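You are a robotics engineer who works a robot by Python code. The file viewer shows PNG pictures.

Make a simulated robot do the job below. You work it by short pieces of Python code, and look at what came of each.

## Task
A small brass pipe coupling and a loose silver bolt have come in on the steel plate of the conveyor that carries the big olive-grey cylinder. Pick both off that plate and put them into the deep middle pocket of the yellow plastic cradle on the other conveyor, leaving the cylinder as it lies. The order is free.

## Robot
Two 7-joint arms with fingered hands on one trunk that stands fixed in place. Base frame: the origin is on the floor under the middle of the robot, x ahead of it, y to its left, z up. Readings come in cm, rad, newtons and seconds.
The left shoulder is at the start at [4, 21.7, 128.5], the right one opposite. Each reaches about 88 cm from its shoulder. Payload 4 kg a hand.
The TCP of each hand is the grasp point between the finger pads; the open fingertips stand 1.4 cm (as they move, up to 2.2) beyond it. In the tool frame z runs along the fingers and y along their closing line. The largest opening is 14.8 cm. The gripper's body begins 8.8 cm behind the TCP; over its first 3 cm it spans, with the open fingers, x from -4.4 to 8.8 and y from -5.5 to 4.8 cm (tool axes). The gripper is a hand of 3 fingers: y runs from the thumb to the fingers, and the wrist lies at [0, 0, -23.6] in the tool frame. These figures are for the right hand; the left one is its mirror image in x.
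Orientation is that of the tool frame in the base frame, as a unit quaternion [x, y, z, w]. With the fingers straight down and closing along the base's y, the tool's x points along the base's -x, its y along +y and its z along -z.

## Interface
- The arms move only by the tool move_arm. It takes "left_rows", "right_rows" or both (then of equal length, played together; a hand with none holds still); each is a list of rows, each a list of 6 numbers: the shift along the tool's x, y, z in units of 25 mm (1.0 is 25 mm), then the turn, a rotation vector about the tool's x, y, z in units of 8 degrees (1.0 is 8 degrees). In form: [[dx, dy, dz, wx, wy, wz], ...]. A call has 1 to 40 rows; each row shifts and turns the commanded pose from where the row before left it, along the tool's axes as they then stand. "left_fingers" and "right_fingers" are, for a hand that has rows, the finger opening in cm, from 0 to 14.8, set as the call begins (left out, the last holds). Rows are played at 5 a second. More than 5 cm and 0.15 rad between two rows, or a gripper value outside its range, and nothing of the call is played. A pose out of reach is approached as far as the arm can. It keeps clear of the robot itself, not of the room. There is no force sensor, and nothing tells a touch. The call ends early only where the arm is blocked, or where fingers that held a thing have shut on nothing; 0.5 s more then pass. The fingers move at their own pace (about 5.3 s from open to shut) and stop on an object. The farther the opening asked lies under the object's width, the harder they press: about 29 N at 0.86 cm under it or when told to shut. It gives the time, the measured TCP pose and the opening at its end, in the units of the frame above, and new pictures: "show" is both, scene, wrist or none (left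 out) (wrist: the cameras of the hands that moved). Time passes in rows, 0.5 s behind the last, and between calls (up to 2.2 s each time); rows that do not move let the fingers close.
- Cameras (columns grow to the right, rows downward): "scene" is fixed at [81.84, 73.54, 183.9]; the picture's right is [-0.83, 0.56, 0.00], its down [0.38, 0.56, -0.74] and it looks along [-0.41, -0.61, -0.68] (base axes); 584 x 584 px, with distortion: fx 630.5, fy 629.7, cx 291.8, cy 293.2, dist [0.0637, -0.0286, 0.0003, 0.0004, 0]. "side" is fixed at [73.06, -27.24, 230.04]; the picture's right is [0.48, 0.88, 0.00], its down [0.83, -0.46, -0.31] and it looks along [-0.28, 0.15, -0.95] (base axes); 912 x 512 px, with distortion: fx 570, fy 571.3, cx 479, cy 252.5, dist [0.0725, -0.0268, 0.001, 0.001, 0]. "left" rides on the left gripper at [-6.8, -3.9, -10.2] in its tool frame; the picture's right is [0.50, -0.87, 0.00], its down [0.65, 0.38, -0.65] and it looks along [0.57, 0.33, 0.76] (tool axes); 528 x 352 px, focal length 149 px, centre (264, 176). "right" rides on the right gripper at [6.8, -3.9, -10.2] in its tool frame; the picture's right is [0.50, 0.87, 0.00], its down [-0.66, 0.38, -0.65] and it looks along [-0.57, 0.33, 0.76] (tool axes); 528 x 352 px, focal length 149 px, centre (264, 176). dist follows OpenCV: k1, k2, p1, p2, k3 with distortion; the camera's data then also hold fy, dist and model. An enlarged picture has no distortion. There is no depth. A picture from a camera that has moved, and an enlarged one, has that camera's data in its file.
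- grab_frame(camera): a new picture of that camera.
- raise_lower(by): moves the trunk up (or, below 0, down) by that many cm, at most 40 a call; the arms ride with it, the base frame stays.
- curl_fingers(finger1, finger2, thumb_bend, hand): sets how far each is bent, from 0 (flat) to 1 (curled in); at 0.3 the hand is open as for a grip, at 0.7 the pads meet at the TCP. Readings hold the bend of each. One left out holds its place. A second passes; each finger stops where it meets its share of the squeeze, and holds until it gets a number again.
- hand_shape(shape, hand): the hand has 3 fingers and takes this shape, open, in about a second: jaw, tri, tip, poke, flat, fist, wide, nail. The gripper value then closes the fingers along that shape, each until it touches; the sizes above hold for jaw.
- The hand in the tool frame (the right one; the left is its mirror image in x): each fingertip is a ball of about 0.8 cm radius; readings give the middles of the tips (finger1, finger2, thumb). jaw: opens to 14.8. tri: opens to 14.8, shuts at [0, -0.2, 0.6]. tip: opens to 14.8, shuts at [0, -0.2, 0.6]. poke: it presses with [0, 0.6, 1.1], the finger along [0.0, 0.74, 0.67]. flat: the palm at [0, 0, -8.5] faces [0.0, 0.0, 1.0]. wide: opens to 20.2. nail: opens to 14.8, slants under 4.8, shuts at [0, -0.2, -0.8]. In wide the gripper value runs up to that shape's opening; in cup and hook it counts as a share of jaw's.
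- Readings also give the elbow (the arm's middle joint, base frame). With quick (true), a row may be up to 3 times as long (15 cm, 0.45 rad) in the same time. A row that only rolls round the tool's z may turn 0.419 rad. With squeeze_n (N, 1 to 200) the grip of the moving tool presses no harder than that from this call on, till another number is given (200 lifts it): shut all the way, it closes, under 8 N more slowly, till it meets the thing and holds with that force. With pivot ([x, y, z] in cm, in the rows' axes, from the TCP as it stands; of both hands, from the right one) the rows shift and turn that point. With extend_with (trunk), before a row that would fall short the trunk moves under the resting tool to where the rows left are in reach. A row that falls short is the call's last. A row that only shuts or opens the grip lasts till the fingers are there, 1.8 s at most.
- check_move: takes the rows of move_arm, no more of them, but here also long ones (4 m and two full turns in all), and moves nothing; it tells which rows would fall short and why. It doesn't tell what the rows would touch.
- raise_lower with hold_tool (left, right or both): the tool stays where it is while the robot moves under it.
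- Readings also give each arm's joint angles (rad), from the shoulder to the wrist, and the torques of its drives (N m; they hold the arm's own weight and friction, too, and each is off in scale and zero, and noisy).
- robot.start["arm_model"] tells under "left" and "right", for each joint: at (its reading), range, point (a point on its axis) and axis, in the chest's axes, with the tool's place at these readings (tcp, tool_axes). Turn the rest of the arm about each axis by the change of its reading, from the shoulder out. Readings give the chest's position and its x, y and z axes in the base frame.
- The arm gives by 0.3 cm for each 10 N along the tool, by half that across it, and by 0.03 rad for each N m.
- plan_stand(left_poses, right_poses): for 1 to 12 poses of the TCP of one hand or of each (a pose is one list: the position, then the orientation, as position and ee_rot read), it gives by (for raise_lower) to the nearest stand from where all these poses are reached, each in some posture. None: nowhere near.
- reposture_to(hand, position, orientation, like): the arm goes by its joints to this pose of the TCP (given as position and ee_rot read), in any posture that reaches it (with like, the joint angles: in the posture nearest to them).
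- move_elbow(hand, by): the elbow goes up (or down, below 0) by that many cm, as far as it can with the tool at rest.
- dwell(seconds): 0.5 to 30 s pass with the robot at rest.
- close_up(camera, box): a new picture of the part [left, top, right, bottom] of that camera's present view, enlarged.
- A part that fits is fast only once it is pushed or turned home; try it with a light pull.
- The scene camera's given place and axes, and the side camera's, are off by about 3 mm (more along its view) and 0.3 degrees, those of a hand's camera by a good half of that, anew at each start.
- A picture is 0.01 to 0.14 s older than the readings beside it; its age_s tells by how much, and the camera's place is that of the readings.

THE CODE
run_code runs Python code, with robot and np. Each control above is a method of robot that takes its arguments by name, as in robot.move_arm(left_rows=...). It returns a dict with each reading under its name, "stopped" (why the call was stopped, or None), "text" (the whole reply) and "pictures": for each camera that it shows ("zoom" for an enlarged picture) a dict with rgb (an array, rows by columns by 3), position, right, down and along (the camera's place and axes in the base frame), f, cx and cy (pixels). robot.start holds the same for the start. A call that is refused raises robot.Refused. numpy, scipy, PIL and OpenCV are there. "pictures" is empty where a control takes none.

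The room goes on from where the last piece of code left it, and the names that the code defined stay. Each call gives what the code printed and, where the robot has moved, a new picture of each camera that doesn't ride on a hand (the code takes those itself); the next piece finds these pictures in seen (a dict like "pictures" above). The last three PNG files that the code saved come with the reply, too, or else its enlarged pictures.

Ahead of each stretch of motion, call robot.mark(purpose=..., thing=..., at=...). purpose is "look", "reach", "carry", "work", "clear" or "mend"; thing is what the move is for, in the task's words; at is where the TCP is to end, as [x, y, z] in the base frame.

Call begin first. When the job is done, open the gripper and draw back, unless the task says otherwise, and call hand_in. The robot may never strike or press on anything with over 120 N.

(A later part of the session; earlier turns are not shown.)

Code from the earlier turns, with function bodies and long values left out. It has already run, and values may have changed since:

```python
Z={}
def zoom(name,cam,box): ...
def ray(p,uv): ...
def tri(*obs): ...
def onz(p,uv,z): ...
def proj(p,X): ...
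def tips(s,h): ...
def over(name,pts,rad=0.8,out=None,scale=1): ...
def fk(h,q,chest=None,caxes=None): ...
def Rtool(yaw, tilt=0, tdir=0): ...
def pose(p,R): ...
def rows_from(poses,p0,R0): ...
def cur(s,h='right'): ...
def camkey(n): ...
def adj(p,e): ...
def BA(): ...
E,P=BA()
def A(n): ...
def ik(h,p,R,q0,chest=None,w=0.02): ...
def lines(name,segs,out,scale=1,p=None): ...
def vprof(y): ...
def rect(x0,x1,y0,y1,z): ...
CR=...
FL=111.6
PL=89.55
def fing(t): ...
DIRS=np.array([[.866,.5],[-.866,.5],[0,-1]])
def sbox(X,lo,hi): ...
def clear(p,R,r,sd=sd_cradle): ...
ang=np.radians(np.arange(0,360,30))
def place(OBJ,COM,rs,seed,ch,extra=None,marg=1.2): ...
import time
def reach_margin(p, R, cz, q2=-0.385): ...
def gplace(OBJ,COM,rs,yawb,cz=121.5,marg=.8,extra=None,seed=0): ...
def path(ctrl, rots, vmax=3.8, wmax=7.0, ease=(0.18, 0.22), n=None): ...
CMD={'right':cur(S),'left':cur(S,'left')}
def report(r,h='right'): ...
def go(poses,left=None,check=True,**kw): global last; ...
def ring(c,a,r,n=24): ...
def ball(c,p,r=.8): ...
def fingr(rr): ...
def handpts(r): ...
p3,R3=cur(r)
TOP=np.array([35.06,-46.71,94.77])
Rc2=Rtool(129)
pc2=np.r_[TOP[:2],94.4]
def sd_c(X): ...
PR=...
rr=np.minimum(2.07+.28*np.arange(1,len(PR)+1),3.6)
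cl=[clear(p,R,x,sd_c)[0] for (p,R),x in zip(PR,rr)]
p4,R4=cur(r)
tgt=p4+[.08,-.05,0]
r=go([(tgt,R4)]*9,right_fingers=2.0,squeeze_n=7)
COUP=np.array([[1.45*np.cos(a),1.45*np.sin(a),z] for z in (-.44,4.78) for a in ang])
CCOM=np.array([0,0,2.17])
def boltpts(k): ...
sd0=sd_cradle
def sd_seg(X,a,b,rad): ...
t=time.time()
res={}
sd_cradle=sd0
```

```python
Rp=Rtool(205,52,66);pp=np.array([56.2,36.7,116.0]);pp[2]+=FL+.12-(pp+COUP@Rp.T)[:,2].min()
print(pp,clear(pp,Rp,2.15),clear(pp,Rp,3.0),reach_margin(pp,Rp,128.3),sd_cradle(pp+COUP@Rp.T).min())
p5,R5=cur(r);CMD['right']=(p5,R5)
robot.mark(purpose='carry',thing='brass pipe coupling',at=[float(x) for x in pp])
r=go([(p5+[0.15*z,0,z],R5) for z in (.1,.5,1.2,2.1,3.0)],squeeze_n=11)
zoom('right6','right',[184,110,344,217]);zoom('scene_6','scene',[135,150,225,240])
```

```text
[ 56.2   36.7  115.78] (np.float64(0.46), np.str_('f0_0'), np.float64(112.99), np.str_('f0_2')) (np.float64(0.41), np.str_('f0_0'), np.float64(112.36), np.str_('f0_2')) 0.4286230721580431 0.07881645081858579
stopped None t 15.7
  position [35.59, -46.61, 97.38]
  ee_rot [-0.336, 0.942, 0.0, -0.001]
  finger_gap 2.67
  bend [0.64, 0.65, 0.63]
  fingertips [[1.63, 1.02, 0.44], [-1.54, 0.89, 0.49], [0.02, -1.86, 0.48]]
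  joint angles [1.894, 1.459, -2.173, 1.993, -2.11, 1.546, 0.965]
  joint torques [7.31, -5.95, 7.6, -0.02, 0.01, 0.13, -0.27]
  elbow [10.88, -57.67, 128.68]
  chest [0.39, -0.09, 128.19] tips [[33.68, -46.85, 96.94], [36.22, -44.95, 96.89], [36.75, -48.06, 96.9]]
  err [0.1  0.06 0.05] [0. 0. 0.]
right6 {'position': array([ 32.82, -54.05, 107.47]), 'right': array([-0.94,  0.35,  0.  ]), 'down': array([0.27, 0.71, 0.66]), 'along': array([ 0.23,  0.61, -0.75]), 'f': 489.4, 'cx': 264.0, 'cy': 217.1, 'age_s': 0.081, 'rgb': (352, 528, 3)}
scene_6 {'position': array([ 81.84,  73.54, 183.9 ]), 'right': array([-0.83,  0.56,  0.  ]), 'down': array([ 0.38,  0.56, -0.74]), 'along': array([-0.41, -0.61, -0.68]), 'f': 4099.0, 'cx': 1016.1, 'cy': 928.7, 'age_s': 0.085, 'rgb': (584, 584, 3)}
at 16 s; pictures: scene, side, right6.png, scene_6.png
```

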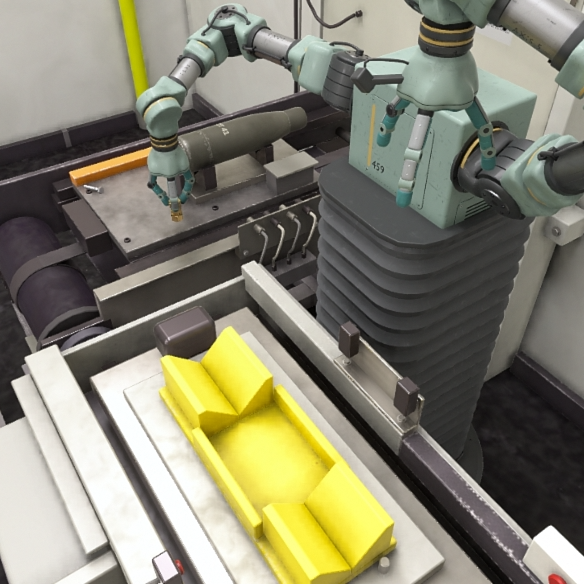

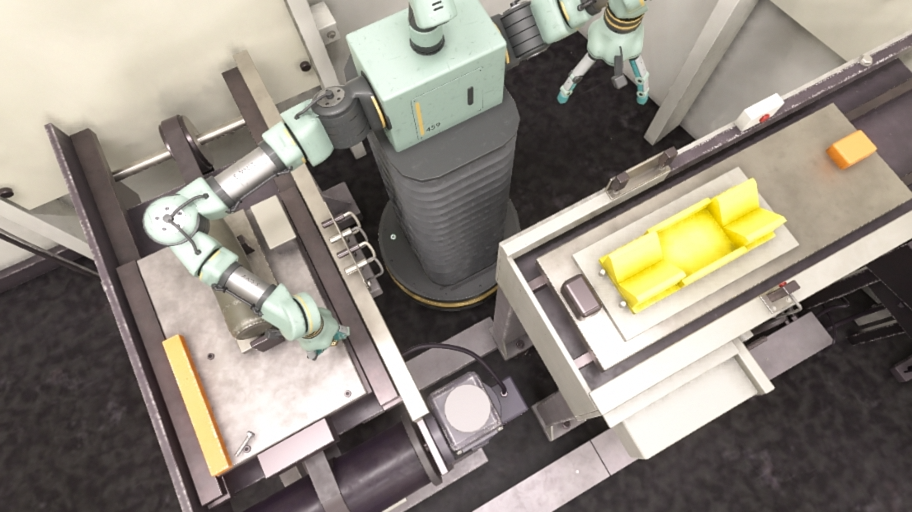

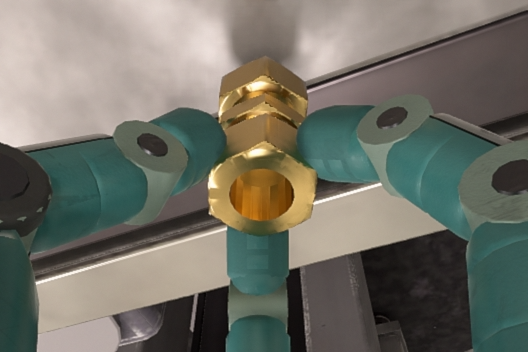

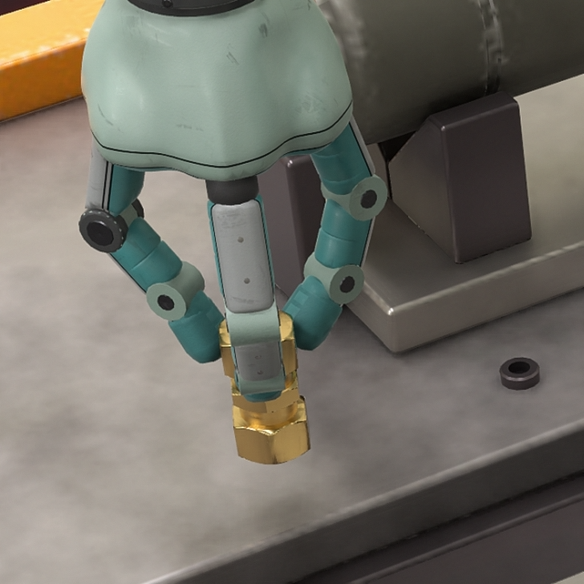

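```python
r=robot.dwell(seconds=1.0);report(r)
zoom('right7','right',[184,110,344,217]);zoom('scene_7','scene',[150,180,200,230])
print(np.abs(Z['right7']['rgb'].astype(int)-Z['right6']['rgb']).mean())
```

```text
stopped None t 16.7
  position [35.61, -46.62, 97.38]
  ee_rot [-0.336, 0.942, 0.0, -0.001]
  finger_gap 2.64
  bend [0.64, 0.65, 0.63]
  fingertips [[1.63, 1.02, 0.44], [-1.54, 0.89, 0.49], [0.02, -1.86, 0.48]]
  joint angles [1.894, 1.457, -2.173, 1.993, -2.11, 1.546, 0.965]
  joint torques [6.27, -5.81, 7.71, 0.44, -0.13, 0.04, -0.24]
  elbow [10.88, -57.67, 128.68]
  chest [0.39, -0.09, 128.19] tips [[33.7, -46.86, 96.94], [36.24, -44.96, 96.89], [36.77, -48.07, 96.9]]
right7 {'position': array([ 32.84, -54.05, 107.46]), 'right': array([-0.94,  0.35,  0.  ]), 'down': array([0.27, 0.71, 0.66]), 'along': array([ 0.23,  0.61, -0.75]), 'f': 489.4, 'cx': 264.0, 'cy': 217.1, 'age_s': 0.083, 'rgb': (352, 528, 3)}
scene_7 {'position': array([ 81.84,  73.54, 183.9 ]), 'right': array([-0.83,  0.56,  0.  ]), 'down': array([ 0.38,  0.56, -0.74]), 'along': array([-0.41, -0.61, -0.68]), 'f': 7379.5, 'cx': 1654.6, 'cy': 1322.2, 'age_s': 0.086, 'rgb': (584, 584, 3)}
1.9536504964416896
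at 17 s; pictures: scene, side, right7.png, scene_7.png
```

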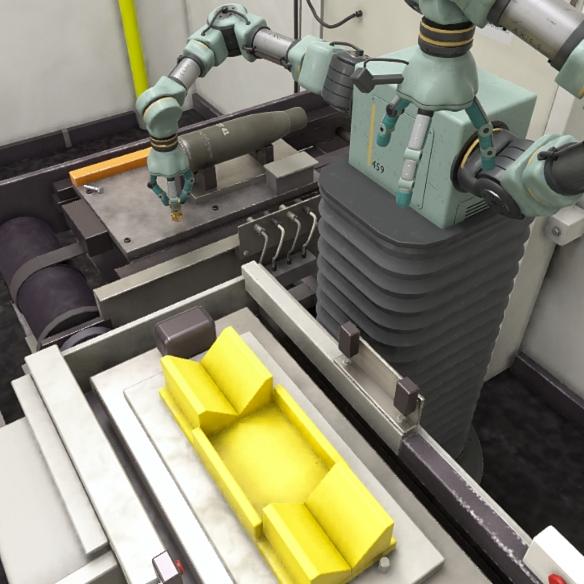

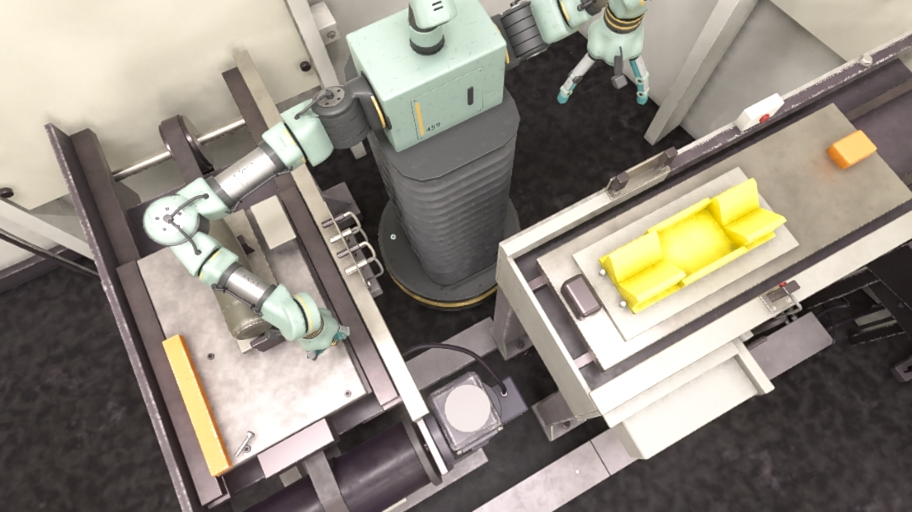

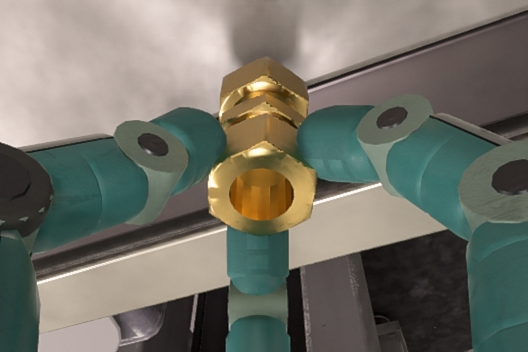

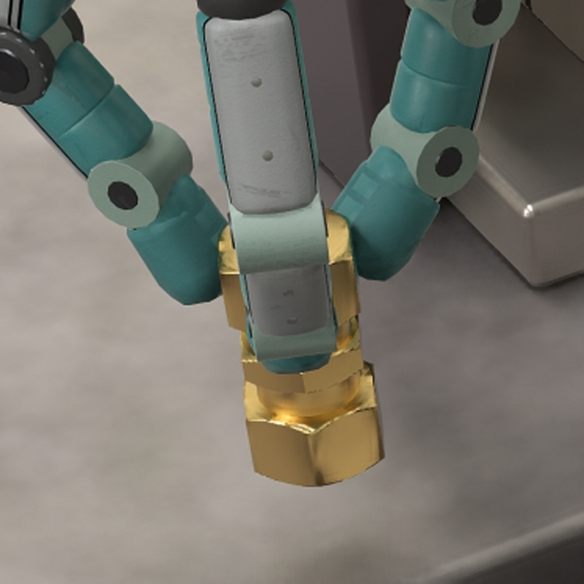

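```python
p7,R7=cur(r)
o,d=ray(A('right7'),(261,195));oo=R7.T@(o-p7);dd=R7.T@d;t=-(oo[:2]@dd[:2])/(dd[:2]@dd[:2]);print('top in tool',oo+t*dd)
o,d=ray(A('right5'),(261,201));oo=R5.T@(o-p5);dd=R5.T@d;t=-(oo[:2]@dd[:2])/(dd[:2]@dd[:2]);print('before',oo+t*dd)
COUP=np.array([[1.45*np.cos(a),1.45*np.sin(a),z] for z in (-.35,4.87) for a in ang]);CCOM=np.array([0,0,2.26])
for yb in [(150,195),(195,260)]:
    v=gplace(COUP,CCOM,[1.9,3.0],yb,cz=128.3,marg=1.0,extra=lambda c:min(58-c[0],c[1]-36.8))
```

```text
top in tool [ 0.    0.   -0.05]
before [-0.08 -0.14 -0.6 ]
[ 57.25  35.46 117.04 194.97  48.21  63.74] com [ 58.    36.97 115.54] low 112.74 1.0 f0_0 113.63 f0_2 reach 0.01
[ 57.58  35.31 115.97 227.53  51.26  76.32] com [ 58.    37.02 114.56] low 111.79 1.0 f1_2 112.77 f0_2 reach 0.0
at 17 s; pictures: none, as the robot has not moved
```

```python
COUP=np.array([[1.45*np.cos(a),1.45*np.sin(a),z] for z in (-.28,4.95) for a in ang])
Rp=Rtool(226,52,74);pp=np.array([57.5,35.3,116.0]);pp[2]+=FL+.15-(pp+COUP@Rp.T)[:,2].min()
print(pp,clear(pp,Rp,1.9),clear(pp,Rp,3.0),reach_margin(pp,Rp,128.3))
pre=pp+[0,-.5,2.2]
PR=path([p7,p7+[2,1,16],[46,-28,126],[56,0,128],[58,23,127],pre+[0,-1.5,4.5],pre],[(0,R7),(.08,R7),(.55,Rtool(185,6,50)),(.72,Rtool(205,24,65)),(.93,Rp),(1,Rp)],vmax=3.7,wmax=6.5,ease=(.14,.2))
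print(len(PR));q=np.array(r['right_joint angles']);ok=True
for p,R in PR:
    q,e=ik('right',p,R,q,[.44,-.03,128.2]);c=clear(p,R,1.9)[0];co=sd_cradle(p+COUP@R.T).min();ok&=(c>1.5)&(co>1)&(e<.05)
    print(p,c,co.round(1),round(e,2),q,fk('right',q)[2][3].round())
print(ok,robot.check_move(right_rows=rows_from(PR,p7,R7))['text'])
if ok:
    CMD['right']=(p7,R7)
    robot.mark(purpose='carry',thing='brass pipe coupling',at=[float(x) for x in pp])
    r=go(PR) or r
    zoom('right8','right',[164,90,364,223]);zoom('scene_8','scene',[160,310,380,530]);zoom('side_8','side',[600,180,780,282])
```

```text
[ 57.5   35.3  115.94] (np.float64(0.94), np.str_('body-8.5'), np.float64(113.48), np.str_('f0_2')) (np.float64(0.71), np.str_('f0_0'), np.float64(112.75), np.str_('f0_2')) 0.5072396953105702
34
[ 35.73 -46.55  98.34] 35.97 40.7 0.0 [ 1.91  1.45 -2.16  1.98 -2.1   1.57  0.95] [ 11. -57. 129.]
[ 35.96 -46.39  99.91] 35.8 40.5 0.0 [ 1.94  1.45 -2.15  1.99 -2.1   1.63  0.93] [ 11. -57. 130.]
[ 36.31 -46.06 102.09] 35.47 40.2 0.0 [ 1.99  1.44 -2.13  1.99 -2.1   1.71  0.9 ] [ 11. -57. 130.]
[ 36.83 -45.44 104.85] 34.86 39.5 0.0 [ 2.05  1.42 -2.1   1.99 -2.1   1.8   0.87] [ 12. -57. 131.]
[ 37.58 -44.38 108.04] 33.75 38.5 0.0 [ 2.11  1.39 -2.08  1.99 -2.08  1.88  0.8 ] [ 13. -57. 132.]
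[ 38.5  -42.86 111.2 ] 32.48 36.9 0.0 [ 2.16  1.34 -2.05  1.98 -2.05  1.95  0.73] [ 14. -56. 134.]
[ 39.55 -40.94 114.08] 31.11 35.0 0.0 [ 2.2   1.28 -2.03  1.96 -2.01  1.98  0.69] [ 15. -56. 135.]
[ 40.71 -38.64 116.62] 29.63 32.6 0.0 [ 2.22  1.2  -2.    1.94 -1.96  2.    0.65] [ 17. -55. 137.]
[ 41.95 -36.03 118.8 ] 28.07 30.2 0.0 [ 2.23  1.12 -1.96  1.92 -1.92  2.01  0.63] [ 19. -53. 139.]
[ 43.24 -33.18 120.64] 26.48 27.6 0.0 [ 2.22  1.04 -1.93  1.88 -1.87  2.    0.61] [ 21. -52. 140.]
[ 44.55 -30.17 122.17] 24.92 25.0 0.0 [ 2.21  0.95 -1.9   1.84 -1.84  1.99  0.59] [ 23. -50. 142.]
[ 45.86 -27.04 123.44] 23.22 22.4 0.0 [ 2.2   0.87 -1.87  1.8  -1.8   1.98  0.56] [ 25. -48. 143.]
[ 47.16 -23.83 124.51] 21.18 19.9 0.0 [ 2.19  0.78 -1.84  1.74 -1.78  1.96  0.53] [ 27. -45. 144.]
[ 48.43 -20.56 125.38] 19.32 17.5 0.0 [ 2.17  0.69 -1.81  1.68 -1.76  1.95  0.49] [ 29. -43. 145.]
[ 49.67 -17.22 126.08] 17.71 15.3 0.0 [ 2.16  0.61 -1.79  1.61 -1.74  1.94  0.45] [ 31. -40. 146.]
[ 50.86 -13.84 126.62] 16.43 13.5 0.0 [ 2.14  0.52 -1.78  1.54 -1.72  1.93  0.4 ] [ 32. -37. 146.]
[ 51.99 -10.42 127.  ] 15.61 12.3 0.0 [ 2.13  0.43 -1.76  1.46 -1.71  1.92  0.34] [ 34. -34. 146.]
[ 53.03  -7.02 127.27] 14.91 11.8 0.0 [ 2.11  0.35 -1.74  1.38 -1.7   1.9   0.3 ] [ 35. -31. 146.]
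[ 53.95  -3.69 127.42] 13.57 10.3 0.0 [ 2.08  0.3  -1.7   1.34 -1.7   1.84  0.28] [ 35. -30. 146.]
[ 54.78  -0.33 127.51] 12.85 9.3 0.0 [ 2.05  0.25 -1.66  1.3  -1.69  1.78  0.26] [ 36. -28. 145.]
[ 55.5    3.05 127.54] 12.18 8.9 0.0 [ 2.02  0.2  -1.62  1.26 -1.69  1.72  0.24] [ 37. -26. 144.]
[ 56.11   6.46 127.51] 11.07 7.8 0.0 [ 1.99  0.15 -1.58  1.21 -1.69  1.66  0.21] [ 37. -24. 143.]
[ 56.61   9.87 127.39] 9.59 6.1 0.0 [ 1.96  0.1  -1.55  1.17 -1.69  1.59  0.19] [ 38. -22. 142.]
[ 56.99  13.26 127.19] 8.26 5.6 0.0 [ 1.92  0.06 -1.51  1.15 -1.7   1.5   0.19] [ 38. -21. 141.]
[ 57.28  16.65 126.86] 7.63 5.8 0.0 [ 1.88  0.01 -1.48  1.13 -1.71  1.41  0.19] [ 39. -19. 140.]
[ 57.48  20.03 126.39] 7.46 5.7 0.0 [ 1.84 -0.03 -1.45  1.1  -1.73  1.32  0.18] [ 39. -17. 138.]
[ 57.59  23.39 125.73] 7.1 5.5 0.0 [ 1.79 -0.08 -1.42  1.07 -1.74  1.22  0.16] [ 39. -16. 137.]
[ 57.62  26.55 124.85] 6.54 5.1 0.0 [ 1.74 -0.13 -1.39  1.02 -1.75  1.13  0.12] [ 39. -14. 135.]
[ 57.61  29.19 123.8 ] 5.81 6.4 0.0 [ 1.68 -0.18 -1.37  0.98 -1.75  1.05  0.07] [ 39. -12. 133.]
[ 57.58  31.38 122.53] 4.94 6.0 0.0 [ 1.65 -0.24 -1.37  0.91 -1.75  1.02  0.04] [ 39. -10. 132.]
[ 57.54  32.98 121.15] 4.02 4.1 0.0 [ 1.63 -0.29 -1.37  0.84 -1.75  1.    0.01] [ 38.  -8. 131.]
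[ 57.51  33.99 119.85] 3.1 2.7 0.0 [ 1.61 -0.32 -1.37  0.8  -1.75  0.98 -0.01] [ 38.  -7. 131.]
[ 57.5   34.54 118.81] 2.35 2.2 0.0 [ 1.59 -0.34 -1.38  0.77 -1.75  0.97 -0.02] [ 37.  -7. 130.]
[ 57.5   34.8  118.14] 1.89 1.9 0.0 [ 1.58 -0.35 -1.38  0.76 -1.75  0.96 -0.02] [ 37.  -6. 130.]
True every row is in reach
right fingertips at the last pose, as now bent (base frame): [[58.2, 33.8, 116.7], [55.7, 35.5, 118.0], [58.6, 35.7, 119.3]]
stopped None t 24.9
  position [57.37, 34.69, 118.4]
  ee_rot [0.832, -0.338, -0.045, -0.437]
  finger_gap 2.55
  bend [0.64, 0.64, 0.64]
  fingertips [[1.63, 1.02, 0.44], [-1.54, 0.89, 0.49], [0.02, -1.86, 0.48]]
  joint angles [1.573, -0.321, -1.346, 0.841, -1.831, 0.974, 0.042]
  joint torques [17.19, -0.01, 6.86, 1.01, 0.01, -0.59, -0.23]
  elbow [37.82, -7.31, 128.98]
  chest [0.6, 0.35, 128.11] tips [[58.1, 33.77, 116.81], [55.76, 35.52, 118.05], [58.61, 35.77, 119.39]]
  err [-0.13 -0.11  0.26] [ 0.13 -0.05 -0.22]
right8 {'position': array([ 62.79,  24.99, 124.95]), 'right': array([-0.14, -0.6 , -0.79]), 'down': array([-0.87, -0.3 ,  0.38]), 'along': array([-0.47,  0.74, -0.48]), 'f': 392.7, 'cx': 264.0, 'cy': 227.5, 'age_s': 0.081, 'rgb': (352, 528, 3)}
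scene_8 {'position': array([ 81.84,  73.54, 183.9 ]), 'right': array([-0.83,  0.56,  0.  ]), 'down': array([ 0.38,  0.56, -0.74]), 'along': array([-0.41, -0.61, -0.68]), 'f': 1677.4, 'cx': 349.6, 'cy': -43.1, 'age_s': 0.084, 'rgb': (584, 584, 3)}
side_8 {'position': array([ 73.06, -27.24, 230.04]), 'right': array([0.48, 0.88, 0.  ]), 'down': array([ 0.83, -0.46, -0.31]), 'along': array([-0.28,  0.15, -0.95]), 'f': 2891.7, 'cx': -598.5, 'cy': 365.2, 'age_s': 0.08, 'rgb': (514, 912, 3)}
at 25 s; pictures: scene, side, right8.png, scene_8.png, side_8.png
```

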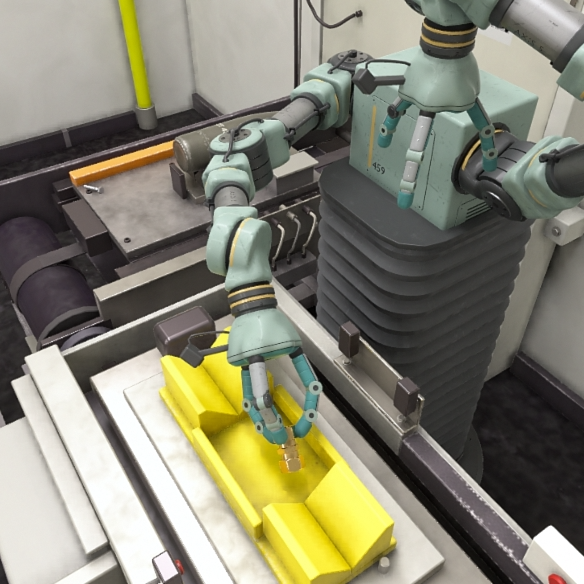

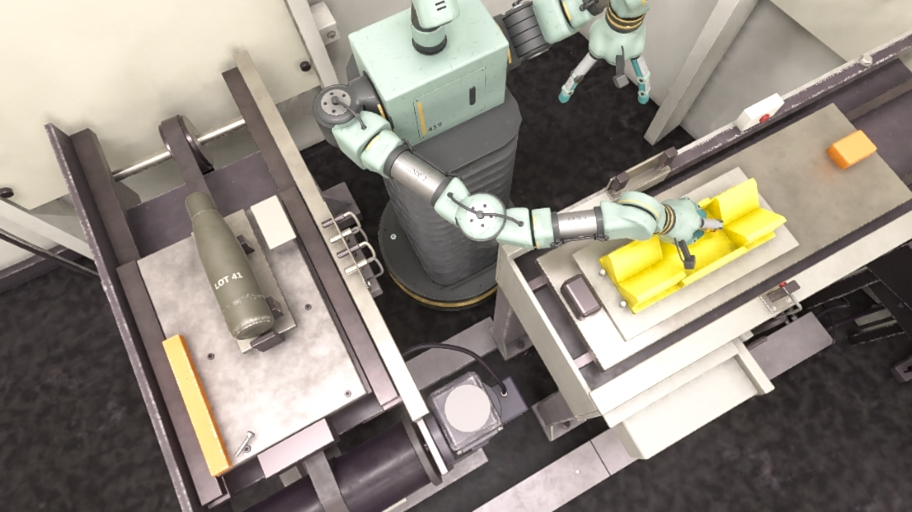

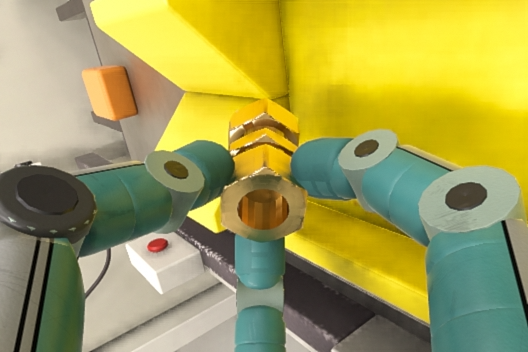

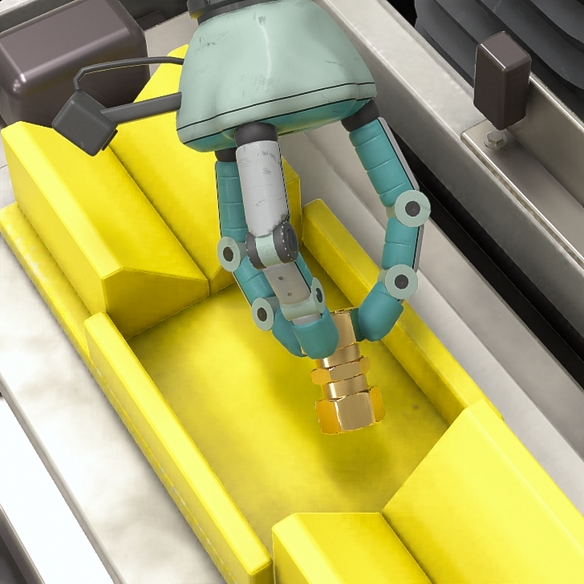

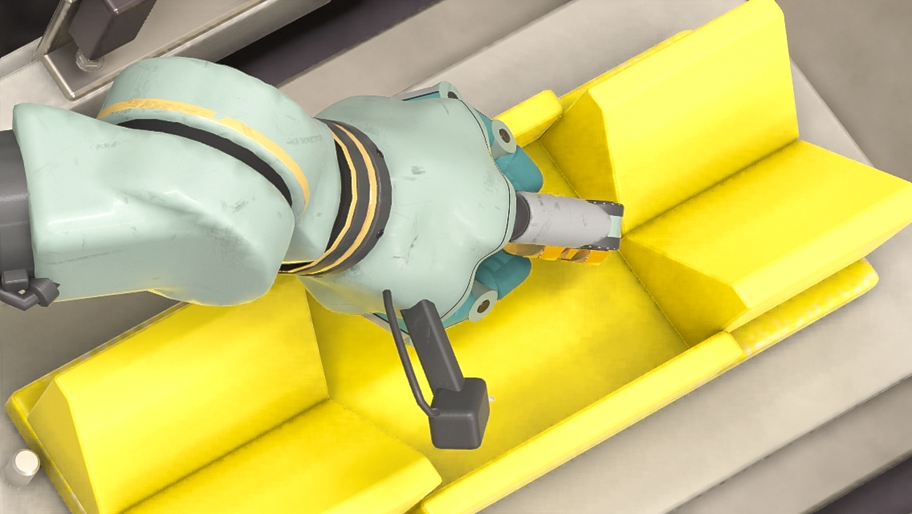

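```python
print('V2 groove',tri((A('right8'),(274,97)),(A('scene_8'),(382,511)),(A('side_y'),(558,204))))
print('V2 floor',tri((A('right8'),(289,94)),(A('side_8'),(617,249))))
def ony(p,uv,y):
    o,d=ray(p,uv);return o+d*(y-o[1])/d[1]
print(ony(A('right8'),(289,94),41.22),ony(A('right8'),(274,97),41.22),ony(A('scene_8'),(209,296),25.8),ony(A('scene_8'),(209,279),25.8))
p8,R8=cur(r);CM=[ring(p8+z*R8[:,2],R8[:,2],1.45) for z in(-.28,4.95)]
lines('scene_8',CM+CR+[ball(t,Z['scene_8']) for t in tips(r,'right')],'a',2)
```

```text
V2 groove (array([ 59.06,  41.26, 112.47]), [0.2, 0.19, 0.09])
V2 floor (array([ 59.2 ,  41.09, 111.66]), [0.04, 0.04])
[ 59.21  41.22 111.56] [ 59.27  41.22 112.54] [ 59.12  25.8  111.44] [ 59.02  25.8  112.83]
at 25 s; pictures: a.png
```

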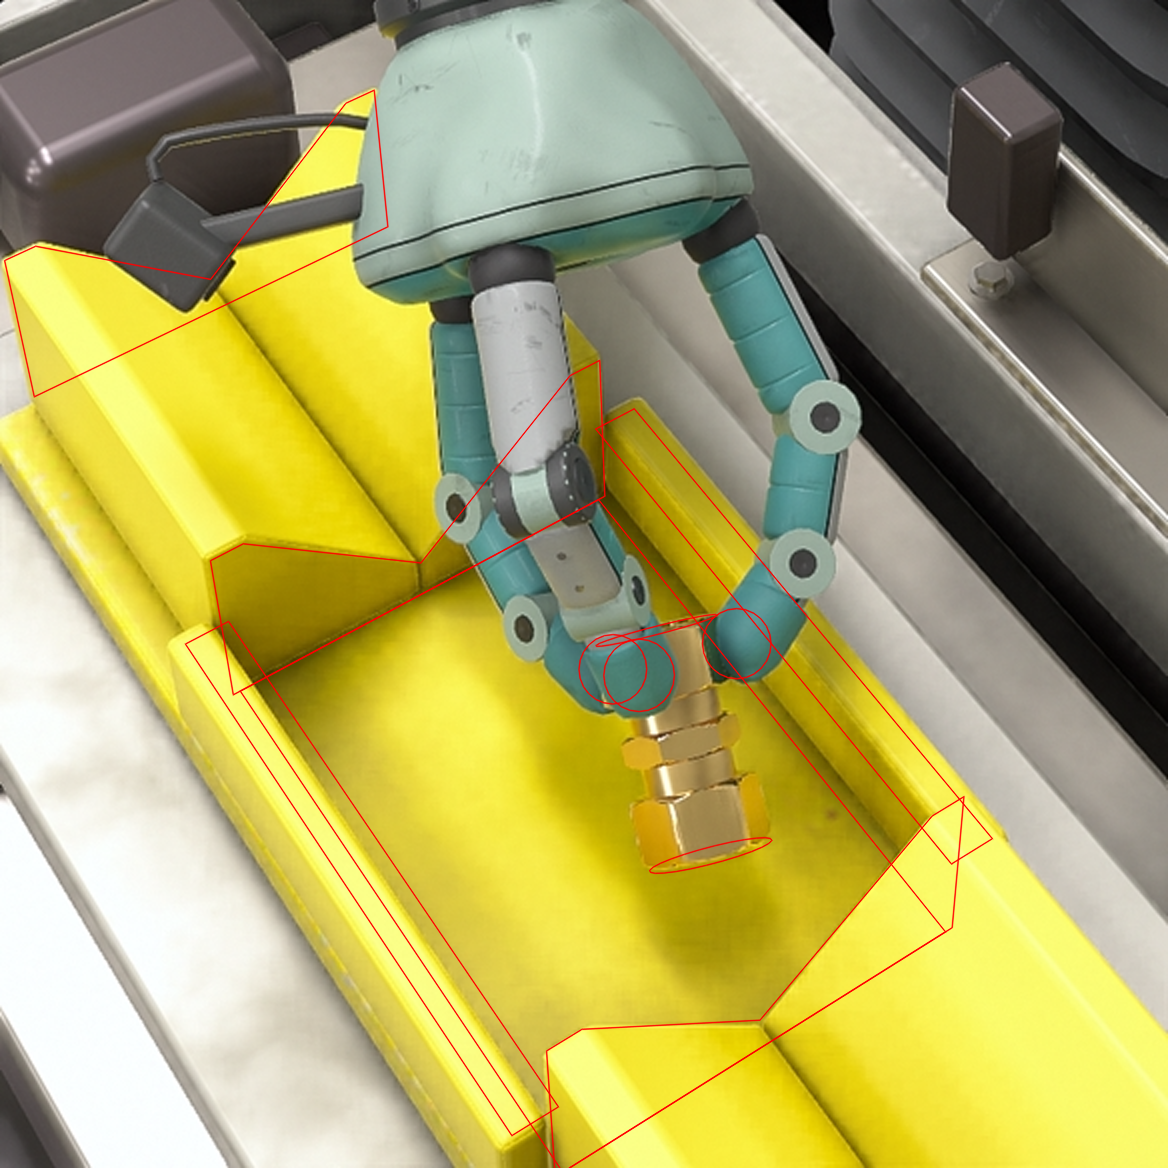

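```python
pp=np.array([57.55,35.45,115.82])
CMD['right']=(p8,R8)
robot.mark(purpose='carry',thing='brass pipe coupling',at=[float(x) for x in pp])
r=go([(p8+(pp-p8)*s,R8) for s in (.2,.5,.78,.94,1)]) or r
if np.linalg.norm(cur(r)[0]-pp)<.5:
    robot.mark(purpose='clear',thing='brass pipe coupling',at=[float(x) for x in pp])
    r=robot.move_arm(right_rows=[[0]*6]*3,right_fingers=4.6);report(r)
zoom('right9','right',[164,90,364,223]);zoom('scene_9','scene',[160,310,380,530])
```

```text
stopped None t 26.2
  position [57.72, 35.45, 115.73]
  ee_rot [0.833, -0.337, -0.046, -0.437]
  finger_gap 2.59
  bend [0.64, 0.65, 0.64]
  fingertips [[1.63, 1.02, 0.44], [-1.6, 1.06, 0.53], [0.02, -1.86, 0.48]]
  joint angles [1.525, -0.354, -1.354, 0.782, -1.827, 0.939, 0.002]
  joint torques [16.75, -1.24, 6.64, 1.27, 0.11, -0.73, -0.3]
  elbow [37.05, -6.23, 127.53]
  chest [0.6, 0.38, 128.11] tips [[58.46, 34.54, 114.14], [55.97, 36.27, 115.26], [58.96, 36.53, 116.72]]
  err [ 0.17  0.   -0.09] [-0.01  0.04  0.18]
stopped None t 27.7
  position [57.72, 35.43, 115.76]
  ee_rot [0.833, -0.337, -0.047, -0.437]
  finger_gap 4.78
  bend [0.58, 0.58, 0.57]
  fingertips [[2.67, 1.48, 0.58], [-2.64, 1.55, 0.63], [0.04, -3.1, 0.58]]
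  joint angles [1.525, -0.354, -1.354, 0.782, -1.827, 0.939, 0.002]
  joint torques [16.76, -0.79, 6.37, 0.79, 0.0, -0.49, -0.3]
  elbow [37.2, -6.03, 127.23]
  chest [0.58, 0.37, 128.11] tips [[59.01, 33.9, 113.38], [54.89, 36.67, 115.28], [59.74, 37.06, 117.55]]
right9 {'position': array([ 62.94,  25.8 , 122.27]), 'right': array([-0.14, -0.6 , -0.79]), 'down': array([-0.87, -0.3 ,  0.38]), 'along': array([-0.47,  0.74, -0.48]), 'f': 392.7, 'cx': 264.0, 'cy': 227.5, 'age_s': 0.069, 'rgb': (352, 528, 3)}
scene_9 {'position': array([ 81.84,  73.54, 183.9 ]), 'right': array([-0.83,  0.56,  0.  ]), 'down': array([ 0.38,  0.56, -0.74]), 'along': array([-0.41, -0.61, -0.68]), 'f': 1677.4, 'cx': 349.6, 'cy': -43.1, 'age_s': 0.072, 'rgb': (584, 584, 3)}
at 28 s; pictures: scene, side, right9.png, scene_9.png
```

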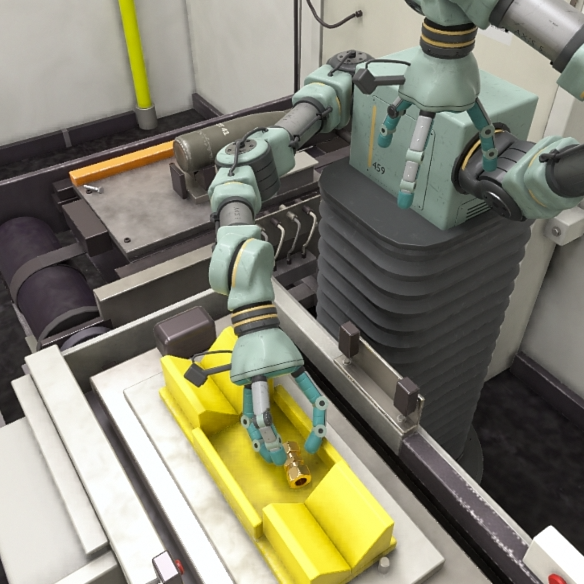

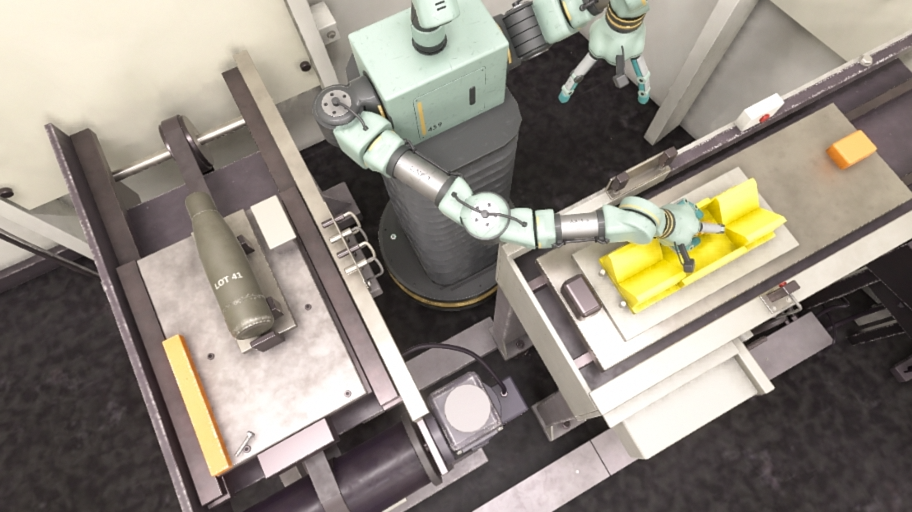

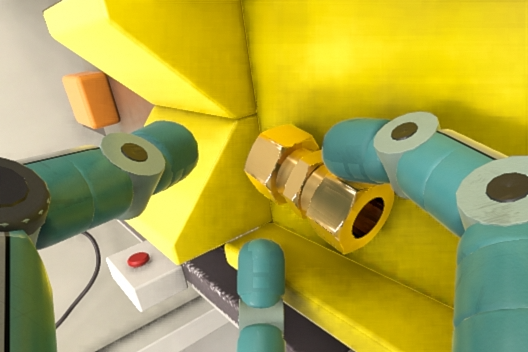

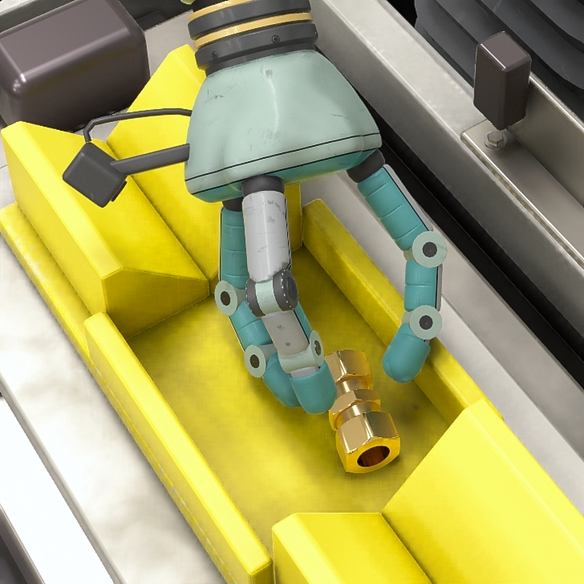

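```python
p9,R9=cur(r)
NECK=np.array([45.78,-72.5,90.38]);BD=np.array([.5,-.866,0])
def bolt_pose(tilt,h=1.0,yaw=180,dl=.05):
    R=Rtool(yaw,tilt,-53);c=NECK+dl*BD;c[2]=PL+h;return c-.6*R[:,2],R
def reach_path(pb,Rb):
    pre=pb+[0,0,5]
    return path([p9,p9+[.3,-1.5,6],[57.5,22,127],[56,-5,128],[52,-40,123],[46.5,-68,110],pre+[0,0,5],pre],[(0,R9),(.05,R9),(.22,Rtool(214,24,65)),(.42,Rtool(203,5,20)),(.85,Rtool(182,10,-52)),(1,Rb)],vmax=4.2,wmax=6.5,ease=(.14,.2))
for tilt in [5,6,7,8]:
    pb,Rb=bolt_pose(tilt);PR=reach_path(pb,Rb)
    print(tilt,pb,len(PR),reach_margin(pb,Rb,128.1),robot.check_move(right_rows=rows_from(PR[1:]+[(pb,Rb)],p9,R9))['text'])
q=np.array(r['right_joint angles'])
for p,R in PR+[(pb,Rb)]:
    q,e=ik('right',p,R,q,[.44,-.03,128.1]);print(p,clear(p,R,3.1)[0],round(e,2),q,fk('right',q)[2][3].round())
```

```text
5 [ 45.77 -72.5   91.15] 36 -0.7773709678248082 right hand would fall short: row 36 (row 36: the arm is stretched; short by 2.2 cm and 0.0 rad; the last pose is in reach with the trunk moved by -5.0 cm; with extend_with the robot looks for a place from which the rows are in reach)
right fingertips at the last pose, as now bent (base frame): [[44.2, -75.3, 90.7], [44.2, -70.0, 90.3], [48.8, -72.6, 90.9]]
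6 [ 45.77 -72.49  91.15] 36 -0.3749980542886533 every row is in reach
right fingertips at the last pose, as now bent (base frame): [[44.2, -75.3, 90.7], [44.2, -70.0, 90.3], [48.8, -72.6, 90.9]]
7 [ 45.76 -72.48  91.15] 36 0.02481724691273257 every row is in reach
right fingertips at the last pose, as now bent (base frame): [[44.2, -75.3, 90.7], [44.2, -70.0, 90.2], [48.8, -72.6, 90.9]]
8 [ 45.75 -72.48  91.14] 36 0.4219041386135842 every row is in reach
right fingertips at the last pose, as now bent (base frame): [[44.2, -75.3, 90.8], [44.2, -70.0, 90.2], [48.8, -72.6, 91.0]]
[ 57.77  35.12 116.78] 0.96 0.0 [ 1.54 -0.37 -1.34  0.72 -1.8   0.97 -0.06] [ 37.  -6. 128.]
[ 57.82  34.4  118.35] 2.02 0.0 [ 1.57 -0.34 -1.33  0.76 -1.8   0.99 -0.04] [ 37.  -6. 129.]
[ 57.85  32.98 120.28] 3.21 0.0 [ 1.6  -0.29 -1.33  0.83 -1.8   1.02 -0.01] [ 38.  -8. 130.]
[ 57.82  30.75 122.16] 4.4 0.0 [ 1.65 -0.24 -1.34  0.89 -1.8   1.09  0.03] [ 39. -10. 132.]
[ 57.72  27.7  123.77] 5.55 0.0 [ 1.72 -0.19 -1.37  0.94 -1.79  1.19  0.06] [ 39. -12. 134.]
[ 57.56  24.12 125.  ] 6.33 0.0 [ 1.79 -0.14 -1.4   0.98 -1.78  1.31  0.07] [ 39. -14. 137.]
[ 57.38  20.43 125.87] 6.85 0.0 [ 1.84 -0.09 -1.43  1.02 -1.76  1.41  0.07] [ 39. -15. 139.]
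[ 57.18  16.7  126.49] 7.19 0.0 [ 1.89 -0.04 -1.47  1.04 -1.75  1.52  0.05] [ 38. -17. 140.]
[ 56.97  12.94 126.92] 8.25 0.0 [ 1.94  0.01 -1.52  1.06 -1.74  1.62  0.02] [ 38. -19. 142.]
[ 56.73   8.92 127.2 ] 9.46 0.0 [ 1.97  0.07 -1.56  1.12 -1.73  1.69  0.  ] [ 38. -21. 143.]
[ 56.46   4.85 127.32] 11.52 0.0 [ 2.    0.14 -1.59  1.17 -1.73  1.75 -0.01] [ 37. -24. 144.]
[ 56.17   0.78 127.3 ] 12.38 0.0 [ 2.02  0.21 -1.63  1.22 -1.74  1.8  -0.03] [ 37. -26. 144.]
[ 55.84  -3.29 127.17] 12.96 0.0 [ 2.05  0.27 -1.68  1.27 -1.74  1.85 -0.06] [ 36. -29. 145.]
[ 55.49  -7.35 126.93] 14.51 0.0 [ 2.08  0.33 -1.73  1.3  -1.76  1.9  -0.09] [ 35. -31. 145.]
[ 55.11 -11.4  126.6 ] 15.25 0.0 [ 2.11  0.39 -1.78  1.34 -1.77  1.95 -0.13] [ 34. -33. 146.]
[ 54.7  -15.46 126.18] 16.53 0.0 [ 2.12  0.47 -1.82  1.39 -1.79  1.96 -0.14] [ 33. -35. 146.]
[ 54.26 -19.52 125.66] 18.5 0.0 [ 2.14  0.56 -1.84  1.44 -1.81  1.96 -0.16] [ 32. -38. 145.]
[ 53.79 -23.56 125.04] 20.97 0.0 [ 2.15  0.64 -1.88  1.48 -1.83  1.97 -0.18] [ 30. -41. 145.]
[ 53.3  -27.58 124.32] 23.79 0.0 [ 2.17  0.72 -1.91  1.51 -1.86  1.97 -0.21] [ 29. -44. 144.]
[ 52.78 -31.57 123.5 ] 26.85 0.0 [ 2.18  0.8  -1.95  1.53 -1.89  1.97 -0.25] [ 27. -46. 143.]
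[ 52.23 -35.54 122.56] 29.77 0.0 [ 2.19  0.87 -1.99  1.53 -1.92  1.96 -0.29] [ 26. -48. 143.]
[ 51.65 -39.46 121.48] 32.54 0.0 [ 2.2   0.94 -2.02  1.52 -1.95  1.96 -0.34] [ 24. -49. 142.]
[ 51.04 -43.35 120.27] 35.43 0.0 [ 2.21  1.   -2.06  1.51 -1.99  1.95 -0.39] [ 22. -51. 141.]
[ 50.41 -47.18 118.92] 38.4 0.0 [ 2.21  1.06 -2.09  1.48 -2.02  1.93 -0.43] [ 21. -52. 139.]
[ 49.75 -50.95 117.41] 41.44 0.0 [ 2.21  1.11 -2.11  1.44 -2.04  1.9  -0.48] [ 20. -53. 138.]
[ 49.08 -54.65 115.75] 44.52 0.0 [ 2.19  1.16 -2.13  1.39 -2.06  1.87 -0.53] [ 19. -54. 137.]
[ 48.41 -58.26 113.9 ] 47.62 0.0 [ 2.16  1.19 -2.15  1.33 -2.07  1.82 -0.57] [ 18. -55. 136.]
[ 47.75 -61.75 111.83] 50.7 0.0 [ 2.12  1.22 -2.15  1.25 -2.06  1.76 -0.6 ] [ 18. -55. 135.]
[ 47.12 -65.06 109.49] 53.79 0.0 [ 2.05  1.23 -2.15  1.14 -2.01  1.68 -0.67] [ 18. -55. 134.]
[ 46.59 -67.82 106.99] 56.5 0.0 [ 1.96  1.23 -2.13  1.02 -1.94  1.61 -0.74] [ 18. -55. 133.]
[ 46.22 -69.88 104.49] 58.55 0.0 [ 1.86  1.21 -2.11  0.91 -1.86  1.54 -0.8 ] [ 19. -55. 131.]
[ 45.97 -71.24 102.09] 59.91 0.0 [ 1.76  1.19 -2.09  0.81 -1.78  1.48 -0.85] [ 20. -54. 130.]
[ 45.84 -72.    99.95] 60.39 0.0 [ 1.68  1.16 -2.06  0.73 -1.72  1.43 -0.88] [ 21. -54. 129.]
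[ 45.78 -72.34  98.2 ] 60.51 0.0 [ 1.61  1.14 -2.04  0.67 -1.67  1.4  -0.91] [ 22. -54. 128.]
[ 45.76 -72.46  96.93] 60.49 0.0 [ 1.56  1.13 -2.03  0.63 -1.63  1.38 -0.92] [ 22. -53. 127.]
[ 45.75 -72.48  96.14] 60.44 0.0 [ 1.53  1.12 -2.02  0.61 -1.61  1.37 -0.93] [ 22. -53. 127.]
[ 45.75 -72.48  91.14] 59.92 0.0 [ 1.35  1.04 -1.94  0.44 -1.5   1.29 -1.  ] [ 24. -52. 123.]
at 28 s; pictures: scene, side
```

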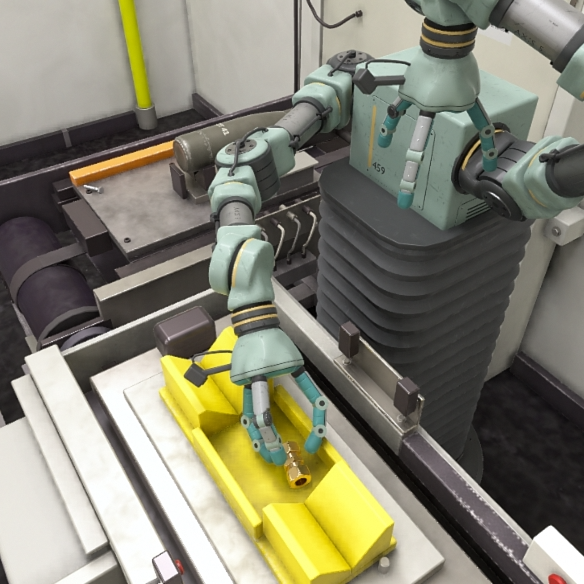

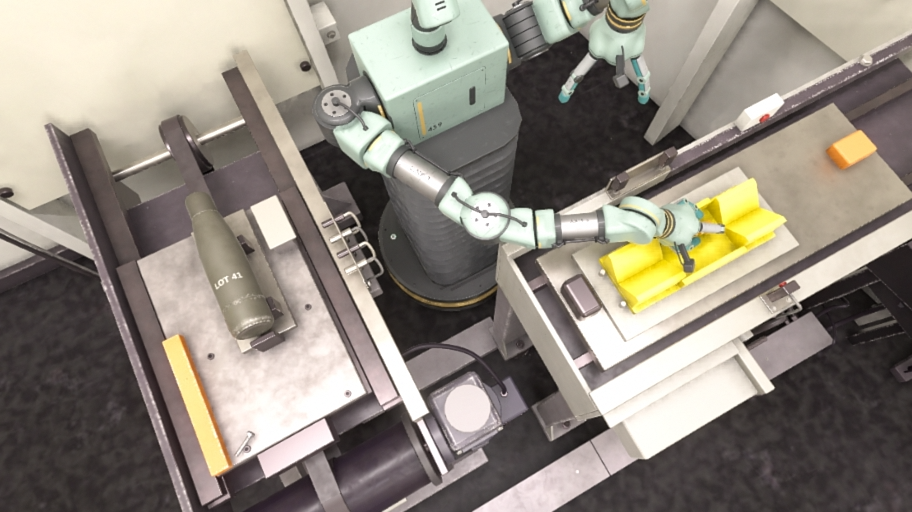

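```python
o1,d1=ray(Z['side0'],(150,412));o2,d2=ray(Z['scene_f'],(150,95))
t=np.linalg.solve(np.c_[d1[1:],-d2[1:]],(o2-o1)[1:]);wall=o1+t[0]*d1;print('far wall top',wall)
pb,Rb=bolt_pose(7.3);PR=reach_path(pb,Rb)
if wall[1]<-84:
    CMD['right']=(p9,R9)
    robot.mark(purpose='reach',thing='silver bolt',at=[float(x) for x in pb])
    r=go(PR) or r
    zoom('right10','right',[204,85,324,165]);zoom('scene_10','scene',[52,130,142,220]);zoom('side_10','side',[175,410,295,478])
```

```text
far wall top [ 29.67 -90.64  89.8 ]
stopped None t 35.5
  position [45.6, -72.94, 96.21]
  ee_rot [-0.705, 0.707, -0.064, -0.007]
  finger_gap 4.79
  bend [0.58, 0.58, 0.57]
  fingertips [[2.67, 1.48, 0.58], [-2.64, 1.55, 0.63], [0.04, -3.1, 0.58]]
  joint angles [1.527, 1.134, -1.979, 0.618, -1.649, 1.391, -0.939]
  joint torques [11.01, 1.0, 4.84, -1.36, -0.22, -0.19, -0.18]
  elbow [21.73, -53.88, 126.24]
  chest [0.45, -0.1, 128.18] tips [[44.15, -75.66, 95.78], [44.12, -70.38, 95.2], [48.74, -73.03, 95.89]]
  err [-0.16 -0.46  0.06] [ 0.08 -0.23 -0.15]
right10 {'position': array([ 48.76, -78.55, 107.35]), 'right': array([-0.87, -0.5 , -0.02]), 'down': array([-0.42,  0.72,  0.55]), 'along': array([-0.26,  0.49, -0.83]), 'f': 654.5, 'cx': 264.0, 'cy': 400.4, 'age_s': 0.083, 'rgb': (352, 528, 3)}
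scene_10 {'position': array([ 81.84,  73.54, 183.9 ]), 'right': array([-0.83,  0.56,  0.  ]), 'down': array([ 0.38,  0.56, -0.74]), 'along': array([-0.41, -0.61, -0.68]), 'f': 4110.1, 'cx': 1551.8, 'cy': 1057.9, 'age_s': 0.086, 'rgb': (584, 584, 3)}
side_10 {'position': array([ 73.06, -27.24, 230.04]), 'right': array([0.48, 0.88, 0.  ]), 'down': array([ 0.83, -0.46, -0.31]), 'along': array([-0.28,  0.15, -0.95]), 'f': 4339.2, 'cx': 2278.9, 'cy': -1170.0, 'age_s': 0.082, 'rgb': (514, 912, 3)}
at 36 s; pictures: scene, side, right10.png, scene_10.png, side_10.png
```

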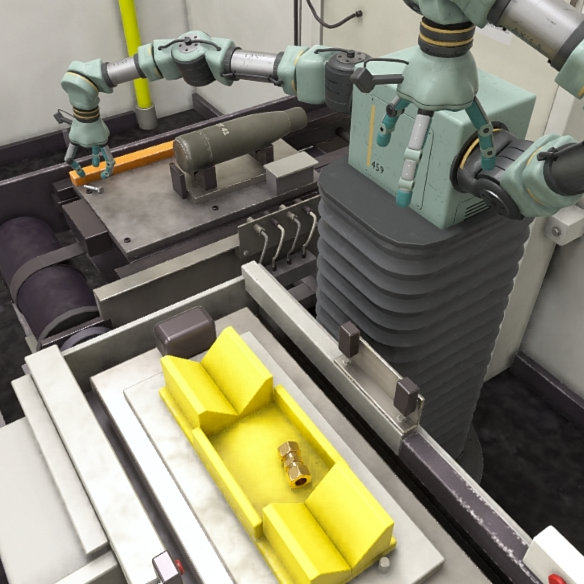

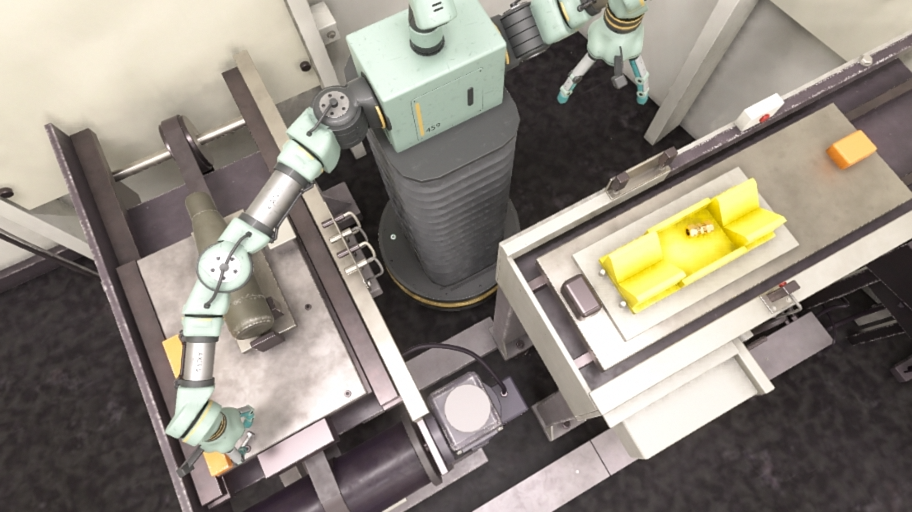

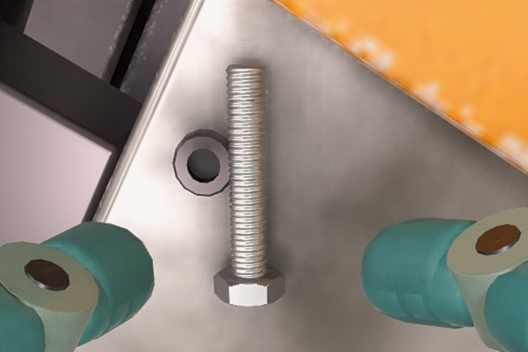

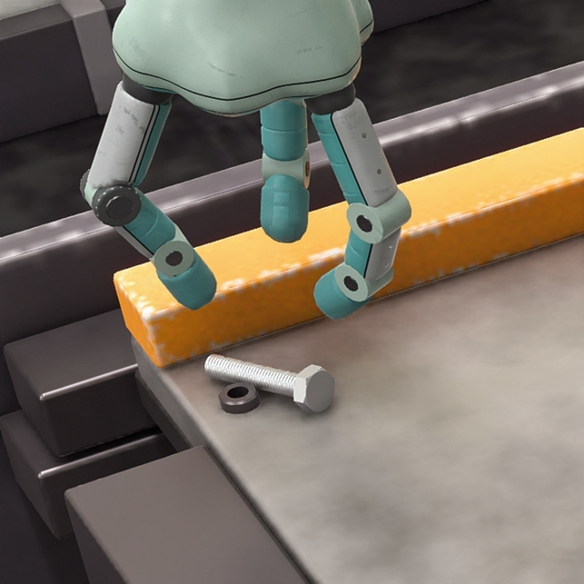

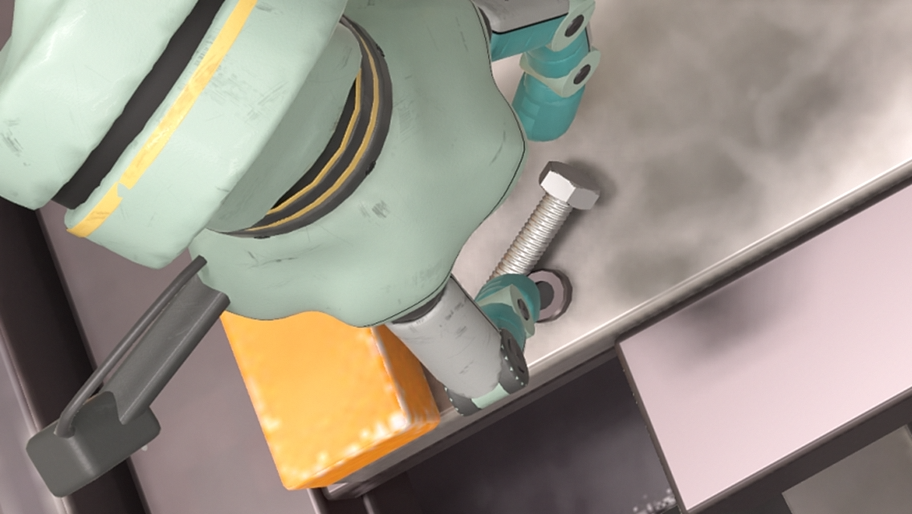

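```python
p10,R10=cur(r)
for n,a,b,c in [('screw',(471,291),(261,317),(204,166)),('tip',(383,344),(217,277),(245,68)),('head l',(538,178),(0,0),(214,285)),]:
    obs=[(A('side_b'),a),(A('right10'),c)]+([(A('scene_b'),b)] if b[0] else [])
    print(n,tri(*obs),tri(*obs[:2]))
print('head corners',onz(A('right10'),(214,286),90.4),onz(A('right10'),(285,285),90.4))
print('cam in tool',R10.T@(Z['right10']['position']-p10))
TIPB=np.array([48.2,-76.65,90.05]);axb=(TIPB-NECK)/np.linalg.norm(TIPB-NECK)
BM=[ring(NECK,axb,.95),ring(NECK-.64*axb,axb,.95),ring(TIPB,axb,.48),ring(P['scrB'],[0,0,1],.8)]
for n,o,s in [('right10','a',2),('scene_10','b',2),('side_10','c',1)]:lines(n,BM+[ball(t,Z[n]) for t in tips(r,'right')],o,s)
```

```text
screw (array([ 48.08, -73.99,  90.08]), [0.04, 0.11, 0.08]) (array([ 48.12, -73.99,  90.13]), [0.08, 0.08])
tip (array([ 48.28, -76.5 ,  90.13]), [0.11, 0.09, 0.03]) (array([ 48.29, -76.49,  90.3 ]), [0.09, 0.09])
head l (array([ 46.36, -71.3 ,  90.28]), [0.13, 0.13]) (array([ 46.36, -71.3 ,  90.28]), [0.13, 0.13])
head corners [ 46.49 -71.34  90.4 ] [ 44.81 -72.36  90.4 ]
cam in tool [  6.67  -4.04 -10.23]
at 36 s; pictures: a.png, b.png, c.png
```

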